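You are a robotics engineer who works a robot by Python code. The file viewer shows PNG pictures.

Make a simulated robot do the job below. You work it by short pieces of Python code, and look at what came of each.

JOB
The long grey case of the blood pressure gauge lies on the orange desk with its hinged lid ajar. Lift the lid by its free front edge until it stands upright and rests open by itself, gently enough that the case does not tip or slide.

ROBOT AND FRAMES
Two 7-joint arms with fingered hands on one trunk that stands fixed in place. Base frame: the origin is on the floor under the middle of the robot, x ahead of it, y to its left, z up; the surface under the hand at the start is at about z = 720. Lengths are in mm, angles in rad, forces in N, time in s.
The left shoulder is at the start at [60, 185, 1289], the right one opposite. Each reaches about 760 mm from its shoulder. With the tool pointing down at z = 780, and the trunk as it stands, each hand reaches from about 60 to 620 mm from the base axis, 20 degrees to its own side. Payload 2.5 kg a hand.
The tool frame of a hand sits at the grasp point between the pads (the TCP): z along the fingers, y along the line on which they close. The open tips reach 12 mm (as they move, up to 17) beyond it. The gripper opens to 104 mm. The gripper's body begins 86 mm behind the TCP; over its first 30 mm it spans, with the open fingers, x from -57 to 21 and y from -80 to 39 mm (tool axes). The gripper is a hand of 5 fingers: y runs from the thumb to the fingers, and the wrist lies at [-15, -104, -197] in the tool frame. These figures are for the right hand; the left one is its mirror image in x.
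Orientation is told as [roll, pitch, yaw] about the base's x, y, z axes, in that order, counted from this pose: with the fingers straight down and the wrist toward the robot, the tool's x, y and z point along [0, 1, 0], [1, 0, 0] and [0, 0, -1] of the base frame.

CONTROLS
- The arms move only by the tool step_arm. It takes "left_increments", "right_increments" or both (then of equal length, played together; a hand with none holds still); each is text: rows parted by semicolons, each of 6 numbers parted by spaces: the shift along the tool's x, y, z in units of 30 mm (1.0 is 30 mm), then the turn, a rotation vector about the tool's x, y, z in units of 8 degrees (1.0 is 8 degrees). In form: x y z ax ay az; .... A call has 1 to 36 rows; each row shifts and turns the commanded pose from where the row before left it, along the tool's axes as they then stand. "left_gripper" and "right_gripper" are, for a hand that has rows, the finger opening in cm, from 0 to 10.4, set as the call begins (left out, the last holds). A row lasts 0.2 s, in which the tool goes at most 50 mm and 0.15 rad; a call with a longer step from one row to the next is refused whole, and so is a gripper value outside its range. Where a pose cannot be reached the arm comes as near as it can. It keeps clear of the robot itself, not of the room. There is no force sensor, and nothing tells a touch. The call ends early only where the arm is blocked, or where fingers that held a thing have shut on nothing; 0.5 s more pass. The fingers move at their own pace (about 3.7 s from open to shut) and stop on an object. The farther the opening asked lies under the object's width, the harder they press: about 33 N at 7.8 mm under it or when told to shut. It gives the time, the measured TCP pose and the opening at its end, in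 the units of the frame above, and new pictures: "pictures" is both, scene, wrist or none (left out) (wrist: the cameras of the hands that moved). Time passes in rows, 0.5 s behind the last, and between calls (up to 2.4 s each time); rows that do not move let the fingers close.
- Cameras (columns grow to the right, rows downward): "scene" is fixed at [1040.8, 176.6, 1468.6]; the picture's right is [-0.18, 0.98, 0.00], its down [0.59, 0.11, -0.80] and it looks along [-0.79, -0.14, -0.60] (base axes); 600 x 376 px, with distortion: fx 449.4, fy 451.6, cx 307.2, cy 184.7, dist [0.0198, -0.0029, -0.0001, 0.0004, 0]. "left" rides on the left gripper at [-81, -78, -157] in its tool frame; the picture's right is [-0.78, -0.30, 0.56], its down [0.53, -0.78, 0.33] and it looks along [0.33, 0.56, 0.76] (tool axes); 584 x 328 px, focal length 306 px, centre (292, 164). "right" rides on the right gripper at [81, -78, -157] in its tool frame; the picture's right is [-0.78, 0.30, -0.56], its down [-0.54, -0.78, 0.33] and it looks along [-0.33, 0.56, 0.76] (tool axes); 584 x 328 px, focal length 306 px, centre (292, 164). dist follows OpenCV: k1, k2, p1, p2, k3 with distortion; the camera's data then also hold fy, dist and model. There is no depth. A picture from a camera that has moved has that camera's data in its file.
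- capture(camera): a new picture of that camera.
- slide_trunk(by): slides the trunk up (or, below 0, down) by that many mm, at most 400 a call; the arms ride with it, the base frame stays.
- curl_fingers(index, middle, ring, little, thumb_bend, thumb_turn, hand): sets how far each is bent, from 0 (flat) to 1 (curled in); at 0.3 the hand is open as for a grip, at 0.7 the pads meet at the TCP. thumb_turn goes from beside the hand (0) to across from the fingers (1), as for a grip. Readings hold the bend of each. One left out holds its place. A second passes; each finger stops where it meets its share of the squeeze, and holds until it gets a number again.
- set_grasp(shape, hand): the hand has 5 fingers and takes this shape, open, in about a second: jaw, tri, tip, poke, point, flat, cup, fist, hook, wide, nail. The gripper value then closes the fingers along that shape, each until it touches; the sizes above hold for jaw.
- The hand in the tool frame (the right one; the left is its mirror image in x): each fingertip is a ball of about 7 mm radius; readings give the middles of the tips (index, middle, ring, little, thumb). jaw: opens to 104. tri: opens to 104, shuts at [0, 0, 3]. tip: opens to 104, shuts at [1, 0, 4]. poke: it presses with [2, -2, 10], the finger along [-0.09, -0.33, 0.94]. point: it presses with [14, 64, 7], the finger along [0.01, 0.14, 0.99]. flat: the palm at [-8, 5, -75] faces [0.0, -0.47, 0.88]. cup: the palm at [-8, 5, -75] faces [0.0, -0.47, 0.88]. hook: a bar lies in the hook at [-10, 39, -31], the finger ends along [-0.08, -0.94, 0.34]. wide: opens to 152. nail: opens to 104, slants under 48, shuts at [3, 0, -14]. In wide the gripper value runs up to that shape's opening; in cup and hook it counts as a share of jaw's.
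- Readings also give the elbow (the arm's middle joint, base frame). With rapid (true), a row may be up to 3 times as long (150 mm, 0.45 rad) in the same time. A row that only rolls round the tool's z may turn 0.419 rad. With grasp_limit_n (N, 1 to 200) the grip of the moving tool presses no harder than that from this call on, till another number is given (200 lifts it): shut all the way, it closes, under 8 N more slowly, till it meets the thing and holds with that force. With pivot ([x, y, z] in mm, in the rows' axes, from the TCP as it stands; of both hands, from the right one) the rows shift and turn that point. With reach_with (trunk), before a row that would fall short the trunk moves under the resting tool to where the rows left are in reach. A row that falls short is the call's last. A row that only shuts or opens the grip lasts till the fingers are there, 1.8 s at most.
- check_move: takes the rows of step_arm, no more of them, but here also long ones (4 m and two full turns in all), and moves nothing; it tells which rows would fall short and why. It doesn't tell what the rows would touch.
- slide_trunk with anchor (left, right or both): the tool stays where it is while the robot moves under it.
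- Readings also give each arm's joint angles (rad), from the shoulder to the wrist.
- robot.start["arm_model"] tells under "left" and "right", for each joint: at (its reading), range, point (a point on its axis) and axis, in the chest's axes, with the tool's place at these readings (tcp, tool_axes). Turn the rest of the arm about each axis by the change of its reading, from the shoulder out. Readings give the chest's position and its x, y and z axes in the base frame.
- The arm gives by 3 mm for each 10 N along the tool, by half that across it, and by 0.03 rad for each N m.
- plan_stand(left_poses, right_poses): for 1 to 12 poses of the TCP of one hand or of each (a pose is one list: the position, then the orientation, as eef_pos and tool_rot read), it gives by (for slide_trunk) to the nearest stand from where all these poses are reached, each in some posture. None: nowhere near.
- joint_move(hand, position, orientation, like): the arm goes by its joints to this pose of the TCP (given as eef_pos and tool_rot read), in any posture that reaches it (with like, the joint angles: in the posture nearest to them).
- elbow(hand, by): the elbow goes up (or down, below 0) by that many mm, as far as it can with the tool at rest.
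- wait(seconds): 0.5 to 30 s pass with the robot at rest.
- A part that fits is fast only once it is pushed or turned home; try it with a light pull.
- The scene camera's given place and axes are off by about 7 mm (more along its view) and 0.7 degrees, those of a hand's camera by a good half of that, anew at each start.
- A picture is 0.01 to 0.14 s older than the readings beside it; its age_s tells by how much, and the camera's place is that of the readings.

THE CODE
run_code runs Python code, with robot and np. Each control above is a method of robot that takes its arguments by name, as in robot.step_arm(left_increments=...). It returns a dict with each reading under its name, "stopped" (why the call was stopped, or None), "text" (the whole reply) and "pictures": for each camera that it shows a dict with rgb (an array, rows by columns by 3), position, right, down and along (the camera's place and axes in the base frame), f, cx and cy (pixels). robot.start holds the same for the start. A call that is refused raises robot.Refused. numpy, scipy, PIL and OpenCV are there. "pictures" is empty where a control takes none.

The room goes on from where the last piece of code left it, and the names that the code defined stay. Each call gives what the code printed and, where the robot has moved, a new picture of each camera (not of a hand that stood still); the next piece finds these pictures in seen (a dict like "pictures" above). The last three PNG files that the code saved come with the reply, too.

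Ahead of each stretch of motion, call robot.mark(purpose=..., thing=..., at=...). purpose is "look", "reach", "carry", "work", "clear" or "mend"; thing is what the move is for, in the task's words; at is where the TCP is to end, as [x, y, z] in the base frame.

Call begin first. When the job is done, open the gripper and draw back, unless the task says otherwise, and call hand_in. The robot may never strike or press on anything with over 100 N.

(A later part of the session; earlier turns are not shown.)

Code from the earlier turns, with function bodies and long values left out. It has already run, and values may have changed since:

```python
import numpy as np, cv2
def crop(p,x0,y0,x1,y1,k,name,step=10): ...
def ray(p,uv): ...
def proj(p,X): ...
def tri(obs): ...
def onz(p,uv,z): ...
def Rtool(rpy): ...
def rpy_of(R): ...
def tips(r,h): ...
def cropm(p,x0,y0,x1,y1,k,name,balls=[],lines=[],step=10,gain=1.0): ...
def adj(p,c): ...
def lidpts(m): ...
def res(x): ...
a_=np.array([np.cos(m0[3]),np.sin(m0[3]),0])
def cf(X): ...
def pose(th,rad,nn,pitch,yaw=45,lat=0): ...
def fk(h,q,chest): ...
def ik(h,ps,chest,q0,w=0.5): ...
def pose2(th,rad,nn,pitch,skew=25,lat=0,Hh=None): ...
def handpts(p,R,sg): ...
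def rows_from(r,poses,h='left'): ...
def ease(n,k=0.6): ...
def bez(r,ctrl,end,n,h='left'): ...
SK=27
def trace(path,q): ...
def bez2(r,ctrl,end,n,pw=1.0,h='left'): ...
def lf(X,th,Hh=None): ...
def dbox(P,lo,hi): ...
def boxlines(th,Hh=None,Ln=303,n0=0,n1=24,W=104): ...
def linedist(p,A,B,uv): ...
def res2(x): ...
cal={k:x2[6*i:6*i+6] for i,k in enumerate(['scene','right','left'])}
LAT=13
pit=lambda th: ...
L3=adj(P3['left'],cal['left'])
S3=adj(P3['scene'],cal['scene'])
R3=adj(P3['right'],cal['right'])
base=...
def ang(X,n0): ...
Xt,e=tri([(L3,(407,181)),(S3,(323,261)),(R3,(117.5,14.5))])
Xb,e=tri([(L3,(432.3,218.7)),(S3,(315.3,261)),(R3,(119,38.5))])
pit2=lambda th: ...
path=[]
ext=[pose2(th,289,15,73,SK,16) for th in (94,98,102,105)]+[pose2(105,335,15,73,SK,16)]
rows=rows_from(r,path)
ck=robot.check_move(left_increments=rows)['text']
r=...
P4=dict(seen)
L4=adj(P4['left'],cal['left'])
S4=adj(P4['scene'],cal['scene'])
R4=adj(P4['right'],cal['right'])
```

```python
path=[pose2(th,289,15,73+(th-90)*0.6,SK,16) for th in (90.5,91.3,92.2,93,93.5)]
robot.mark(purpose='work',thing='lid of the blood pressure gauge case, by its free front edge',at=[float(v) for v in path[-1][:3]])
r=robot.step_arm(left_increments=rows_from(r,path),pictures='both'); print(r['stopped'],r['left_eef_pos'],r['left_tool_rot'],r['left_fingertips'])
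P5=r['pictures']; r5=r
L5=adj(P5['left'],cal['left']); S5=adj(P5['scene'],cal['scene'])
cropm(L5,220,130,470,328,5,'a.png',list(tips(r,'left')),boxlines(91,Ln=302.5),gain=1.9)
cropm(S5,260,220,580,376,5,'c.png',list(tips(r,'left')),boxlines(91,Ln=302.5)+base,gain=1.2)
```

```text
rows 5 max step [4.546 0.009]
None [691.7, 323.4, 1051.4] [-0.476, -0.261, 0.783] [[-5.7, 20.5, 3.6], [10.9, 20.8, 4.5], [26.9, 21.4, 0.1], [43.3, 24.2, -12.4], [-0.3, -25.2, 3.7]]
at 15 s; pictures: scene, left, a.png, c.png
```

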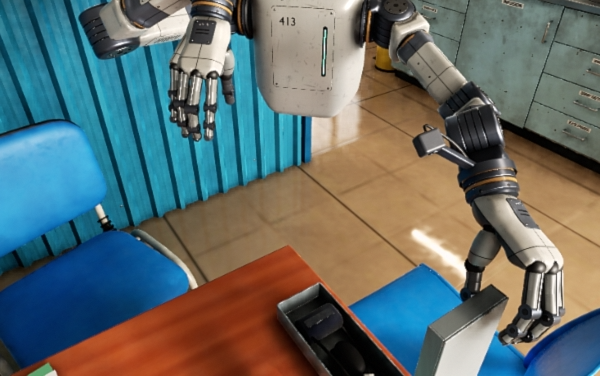

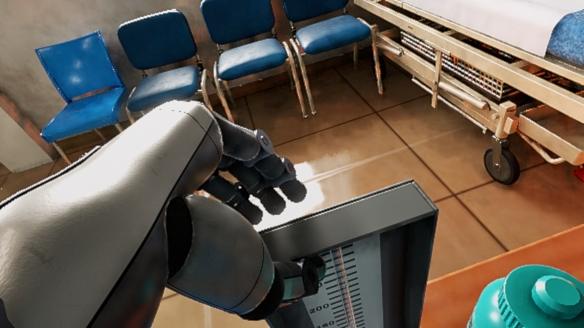

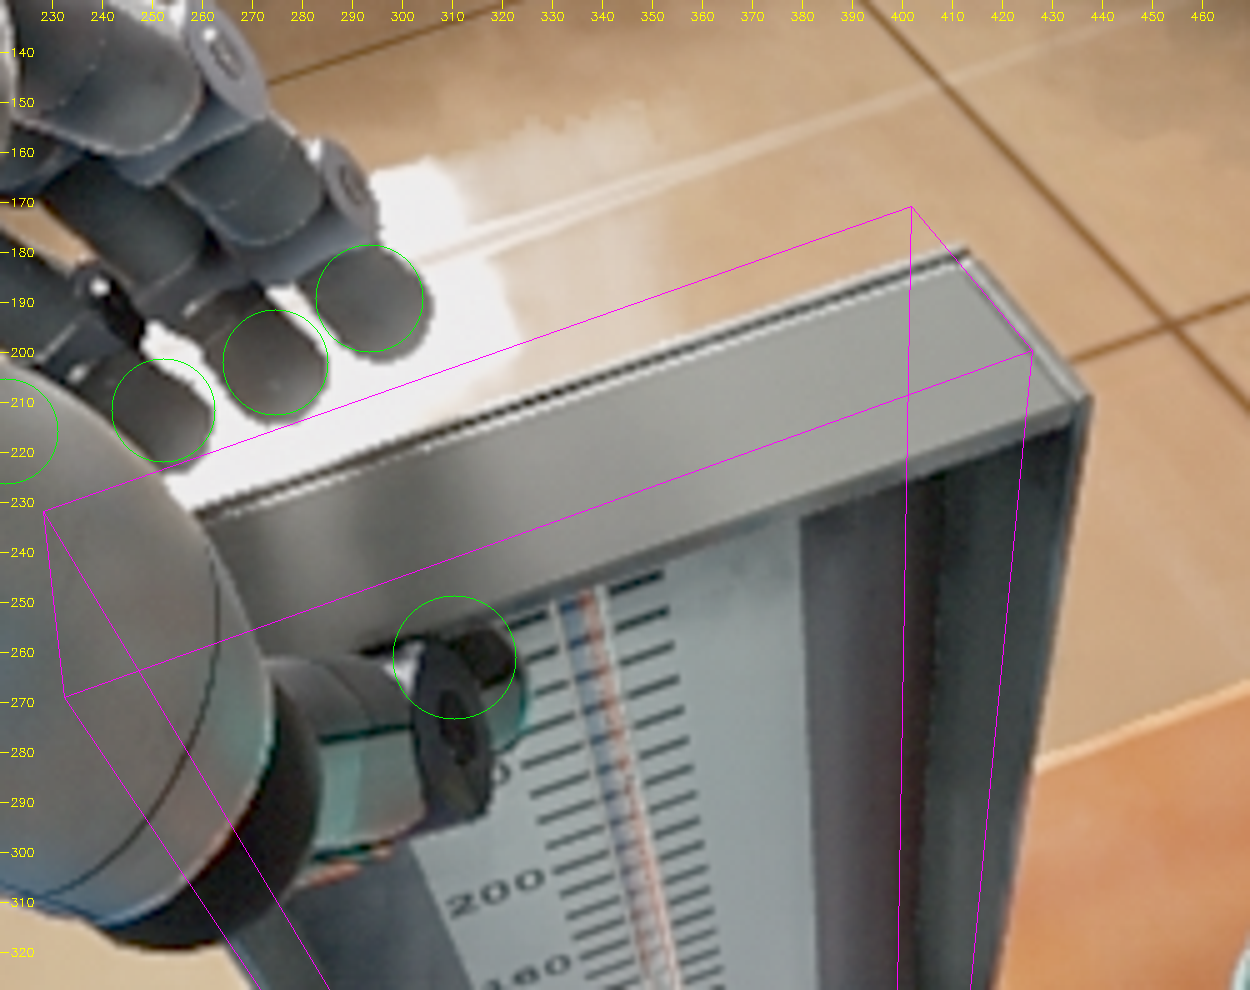

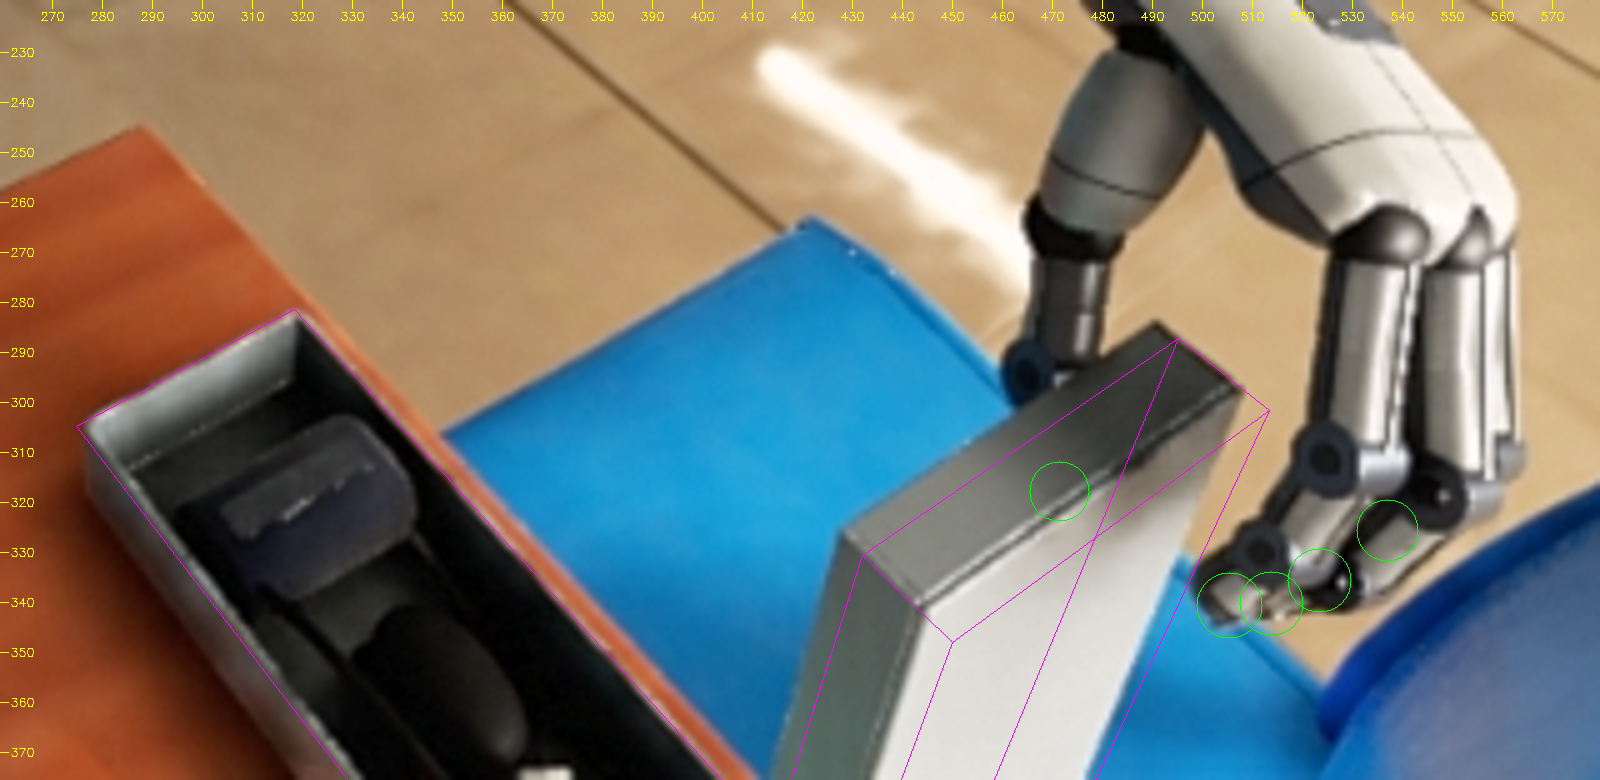

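```python
p=np.array(r['left_eef_pos']); o=np.array(r['left_tool_rot'])
path=[np.r_[p-a_*d,o] for d in (1,3,6,10,14,17,19)]
robot.mark(purpose='clear',thing='lid of the blood pressure gauge case',at=[float(v) for v in path[-1][:3]])
r=robot.step_arm(left_increments=rows_from(r,path),left_gripper=7.0,pictures='both'); print(r['stopped'],r['left_eef_pos'],r['left_tool_rot'],r['left_fingertips'])
P6=r['pictures']; r6=r
P6['right']=robot.capture(camera='right')['pictures']['right']
L6=adj(P6['left'],cal['left']); S6=adj(P6['scene'],cal['scene']); R6=adj(P6['right'],cal['right'])
cropm(L6,220,130,470,328,5,'a.png',list(tips(r,'left')),boxlines(89,Ln=302.5),gain=1.9)
cropm(S6,260,220,580,376,5,'c.png',list(tips(r,'left')),boxlines(89,Ln=302.5)+base,gain=1.2)
cropm(R6,0,0,292,250,4,'b.png',[],base,step=40,gain=1.3)
print(lf(tips(r,'left'),89))
```

```text
rows 7 max step [4. 0.]
None [677.3, 310.5, 1051.5] [-0.474, -0.263, 0.786] [[-6.2, 41.8, 4.0], [11.5, 42.0, 3.8], [27.0, 41.9, -0.3], [43.5, 42.5, -11.6], [0.0, -43.2, 3.1]]
[[297.678   9.893  59.036]
 [290.063  25.739  61.112]
 [286.715  41.403  61.81 ]
 [289.309  61.242  61.73 ]
 [275.048  15.621 -22.935]]
at 17 s; pictures: scene, left, a.png, c.png, b.png
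```

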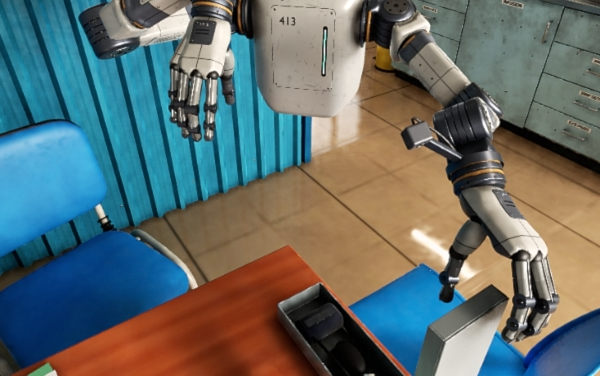

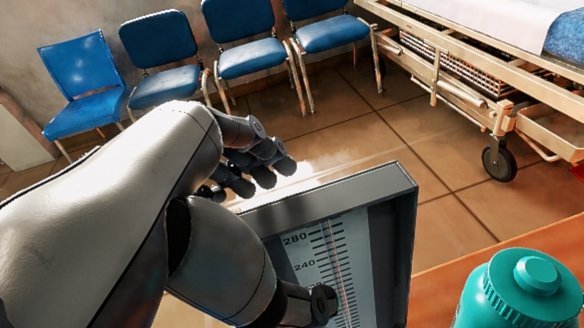

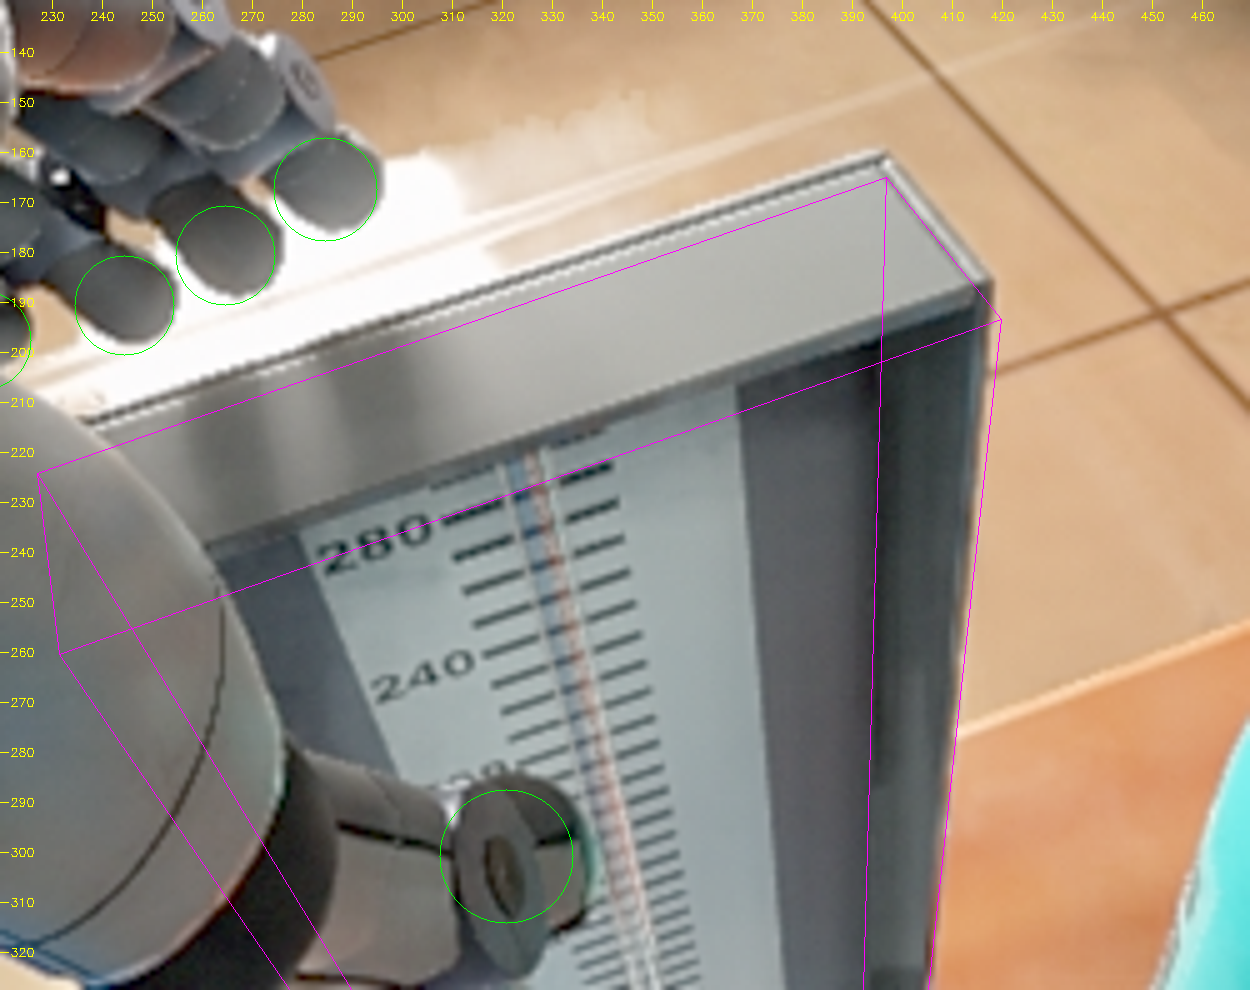

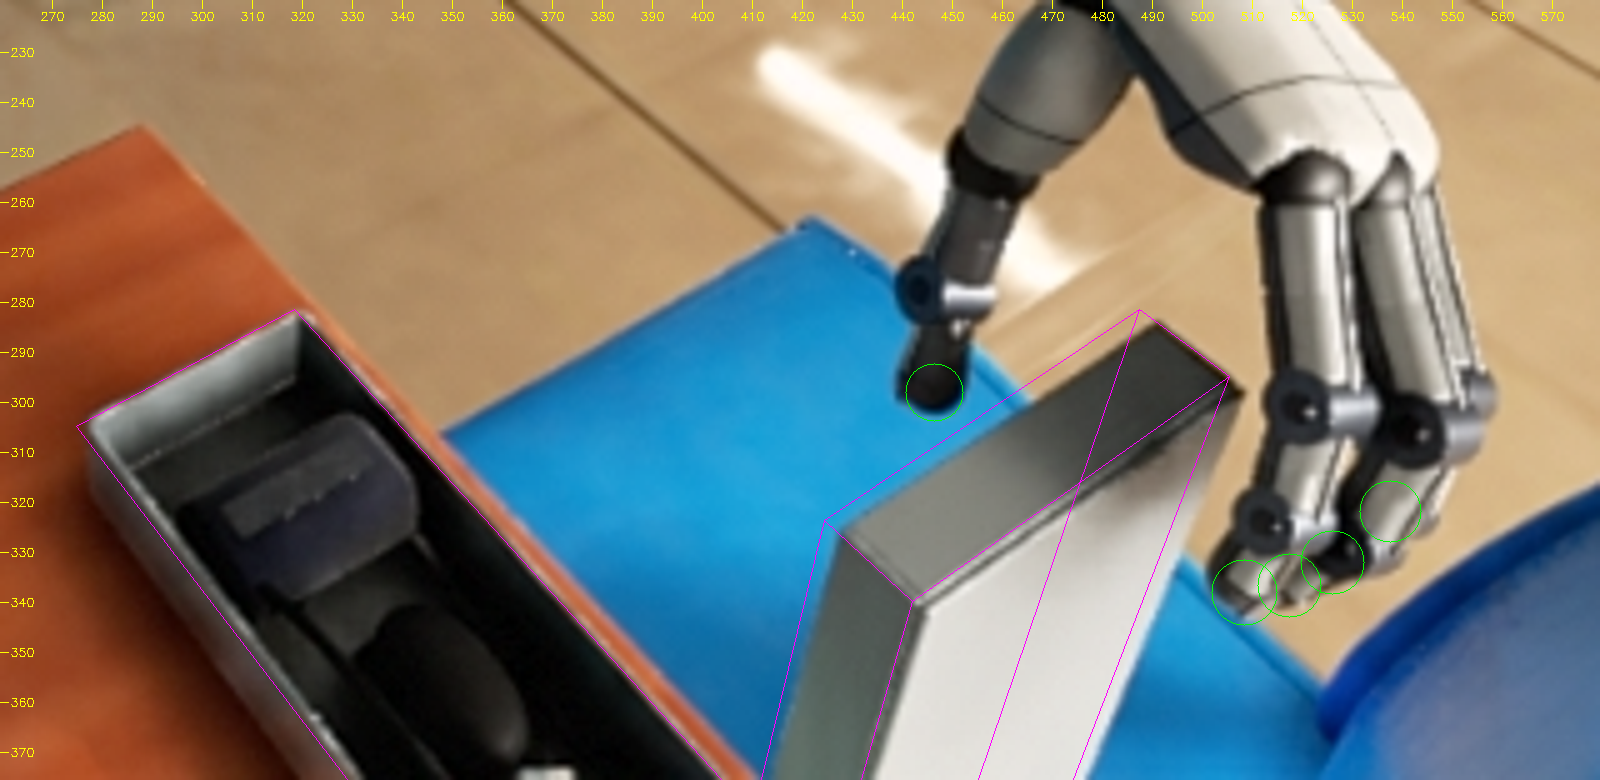

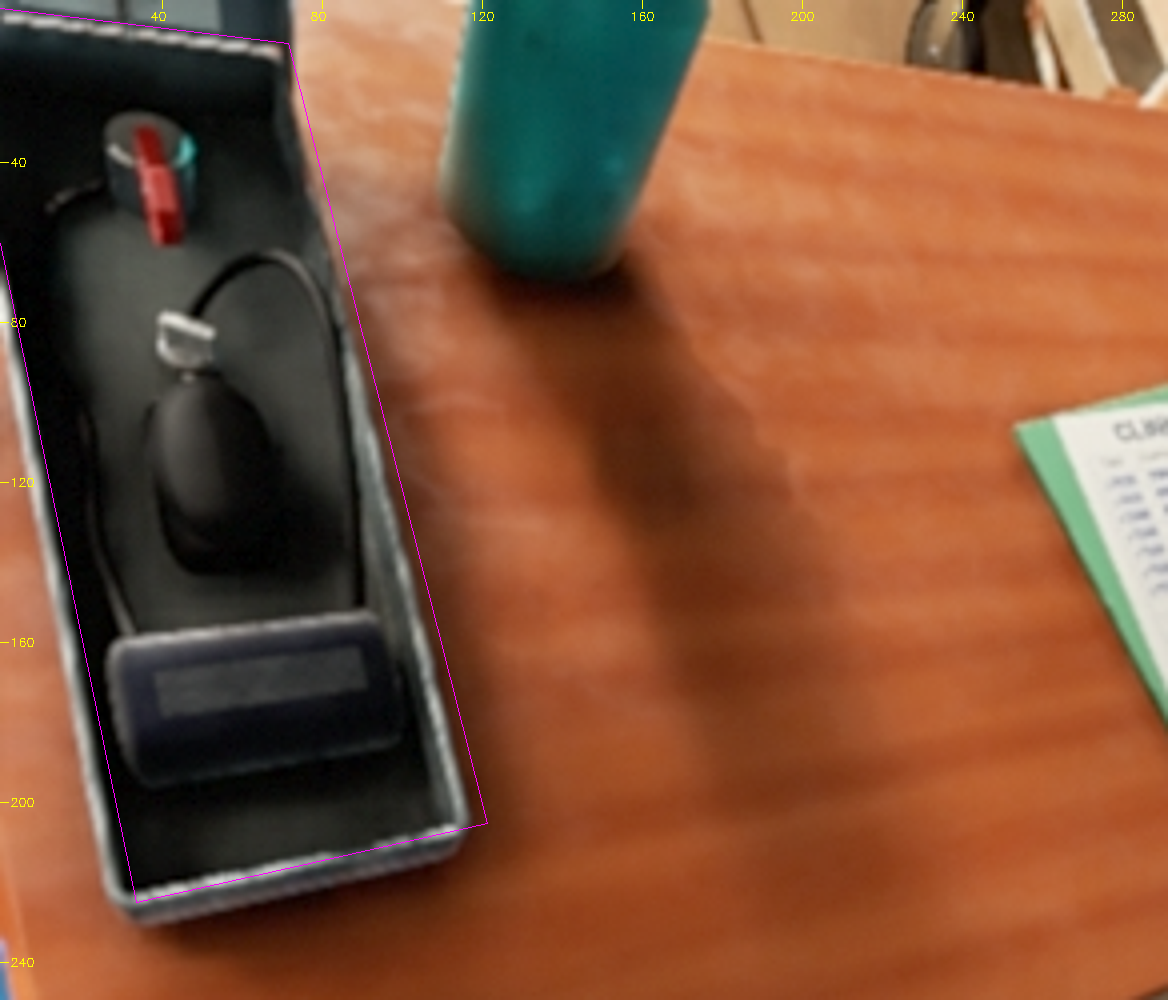

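```python
p=np.array(r['left_eef_pos']); o=np.array(r['left_tool_rot'])
end=np.r_[540,290,1160,o]
path=bez2(r,[p+[0,0,60],p+[0,0,110]],end,11)
T0=np.array(r['left_fingertips'])@Rtool(o).T
cl=min(dbox(lf(ps[:3]+T0,89.7),[0,-52,0],[303,52,24]).min()-7 for ps in path); print('clearance',cl)
rows=rows_from(r,path); ck=robot.check_move(left_increments=rows)['text']; print(ck)
if ck.startswith('every') and cl>12:
    robot.mark(purpose='clear',thing='lid of the blood pressure gauge case',at=[float(v) for v in end[:3]])
    r=robot.step_arm(left_increments=rows,left_gripper=10.4); print(r['stopped'],r['left_eef_pos'],r['left_gripper_width'])
```

```text
clearance 19.261033318507327
rows 11 max step [27.026  0.   ]
every row is in reach
left fingertips at the last pose, as now bent (base frame): [[575.0, 314.0, 1170.0], [566.0, 327.0, 1163.0], [555.0, 339.0, 1159.0], [541.0, 353.0, 1163.0], [513.0, 261.0, 1147.0]]
None [542.9, 289.8, 1160.4] 96.6
at 20 s; pictures: scene, left
```

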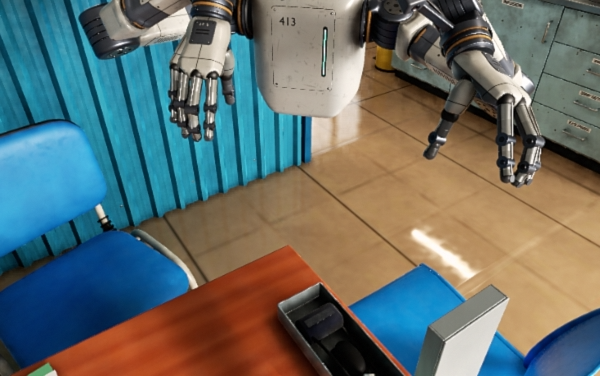

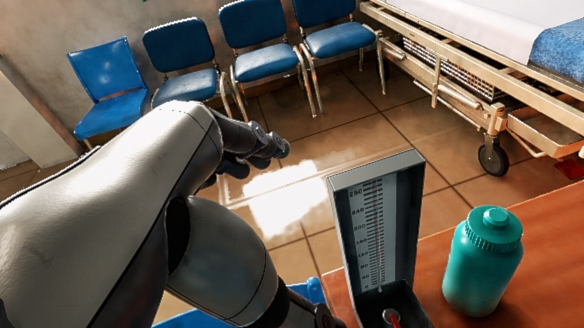

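```python
c7=robot.capture(camera='scene'); S7=adj(c7['pictures']['scene'],cal['scene']); L7=adj(seen['left'],cal['left'])
g=lambda p: cv2.cvtColor(p['rgb'][300:372,412:480],cv2.COLOR_RGB2GRAY).astype(np.float32)
Wm=np.eye(2,3,dtype=np.float32); print('lid shift px since release',cv2.findTransformECC(g(S6),g(S7),Wm,cv2.MOTION_TRANSLATION)[1][:,2])
for n0,o_ in [(0,[(S7,(427,326)),(L7,(425.5,160.5))]),(0,[(S7,(491,283.7)),(L7,(333,190.5))]),(24,[(S7,(508.5,297.5)),(L7,(326.5,177))])]:
    Xk,e=tri(o_); print(ang(Xk,n0),e)
print('front corner shift',onz(R6,(116.5,206),762)-onz(R4,(120,205.5),762))
cropm(L7,290,130,540,328,5,'a.png',[],boxlines(89.7,Ln=302.5),gain=1.5)
cropm(S7,260,220,580,376,5,'c.png',[],boxlines(89.7,Ln=302.5),gain=1.2)
```

```text
lid shift px since release [ 0.362 -0.921]
angle 89.7  len 302.7  lat -52.3 [array([-0.1, -0. ]), array([-0.1, -0. ])]
angle 90.0  len 304.3  lat 50.5 [array([-0.1,  0. ]), array([-0.2, -0.1])]
angle 89.8  len 303.3  lat 50.3 [array([-0.6,  0.1]), array([-0.6, -0.3])]
front corner shift [-3.036  3.63   0.   ]
at 22 s; pictures: a.png, c.png
```

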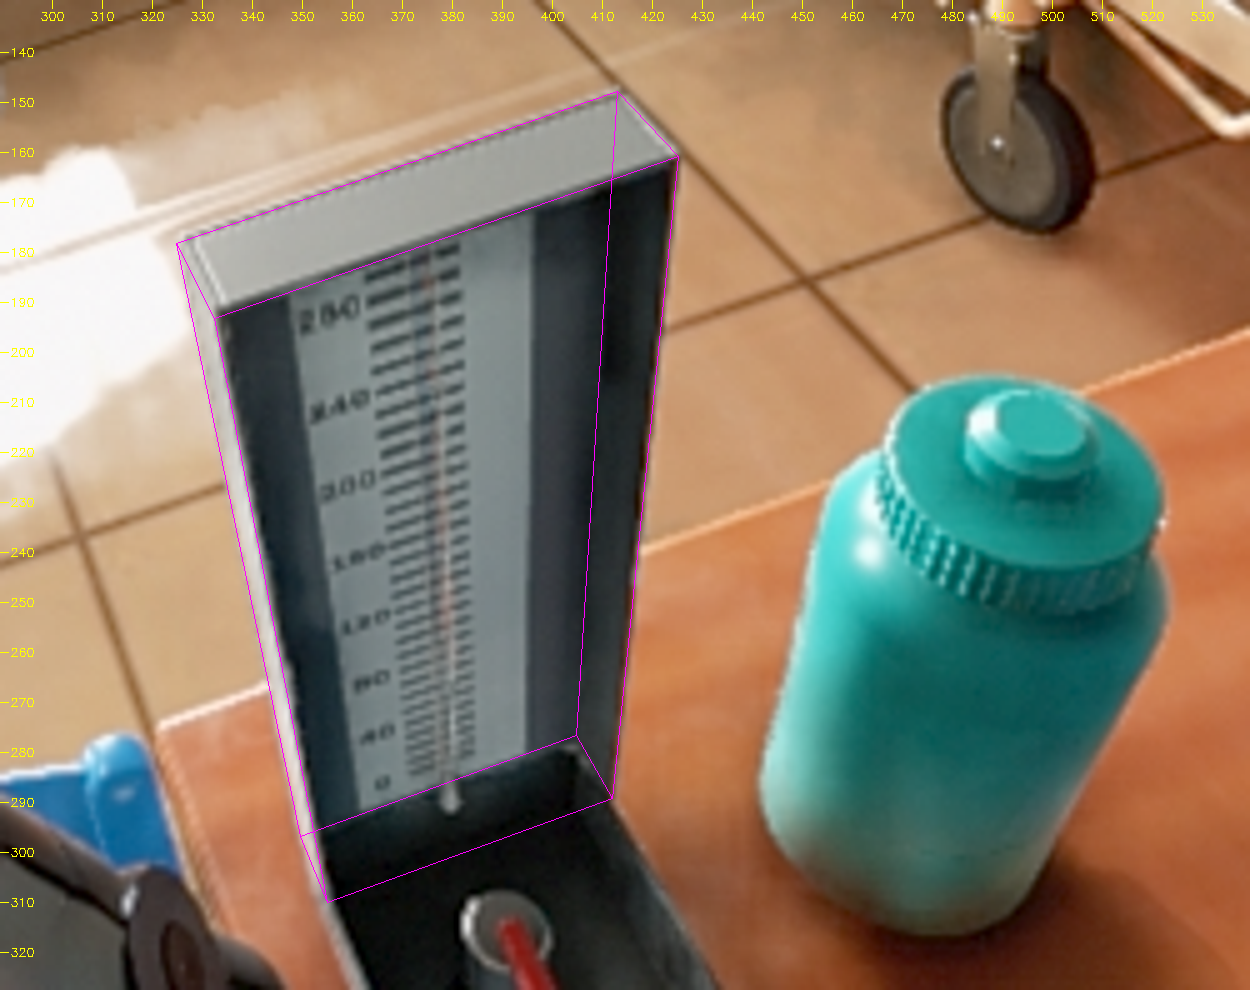

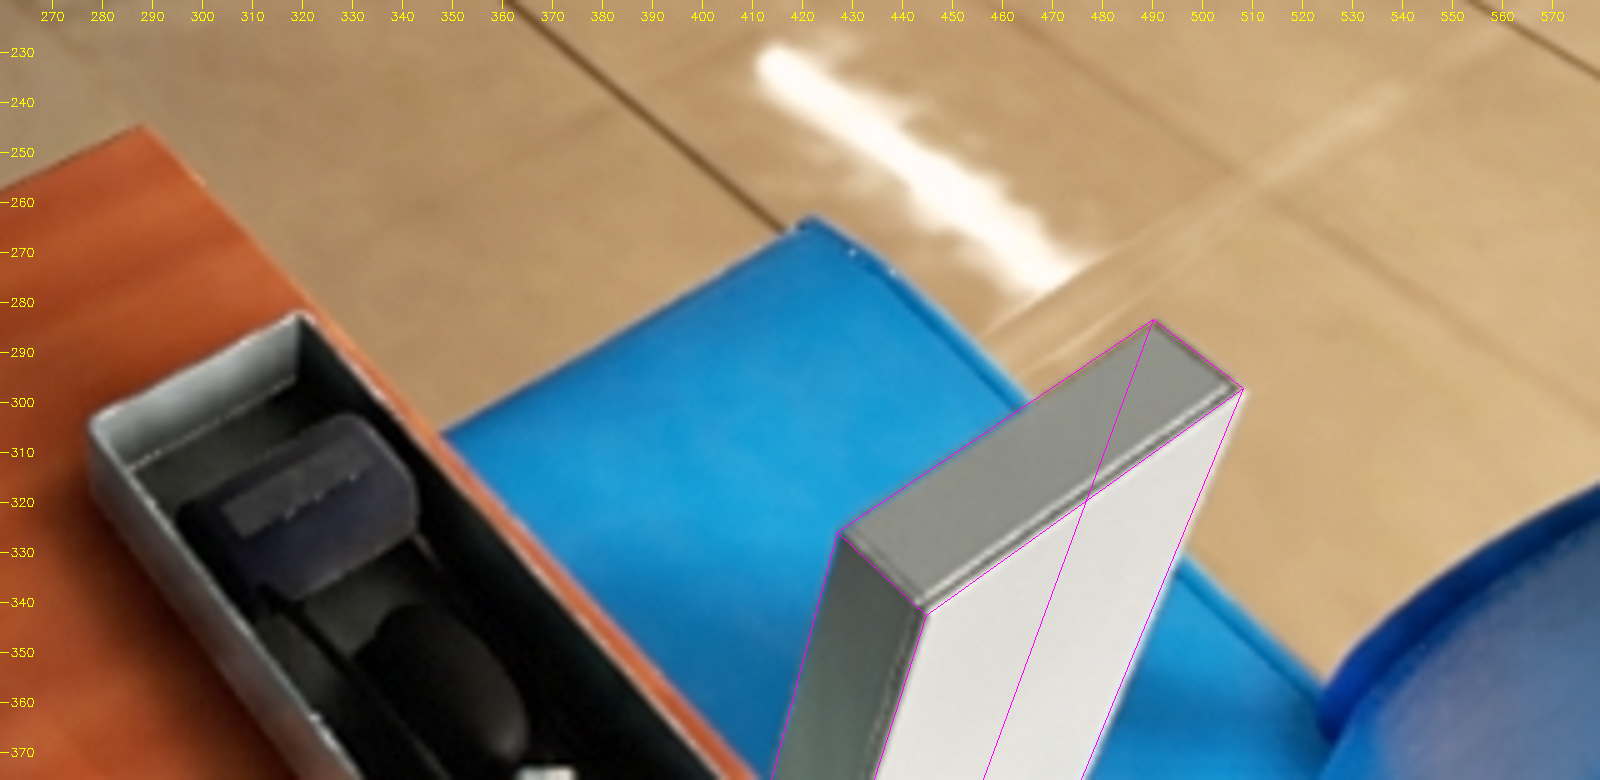

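Request:
hand_in()

```text
Handed in.
```

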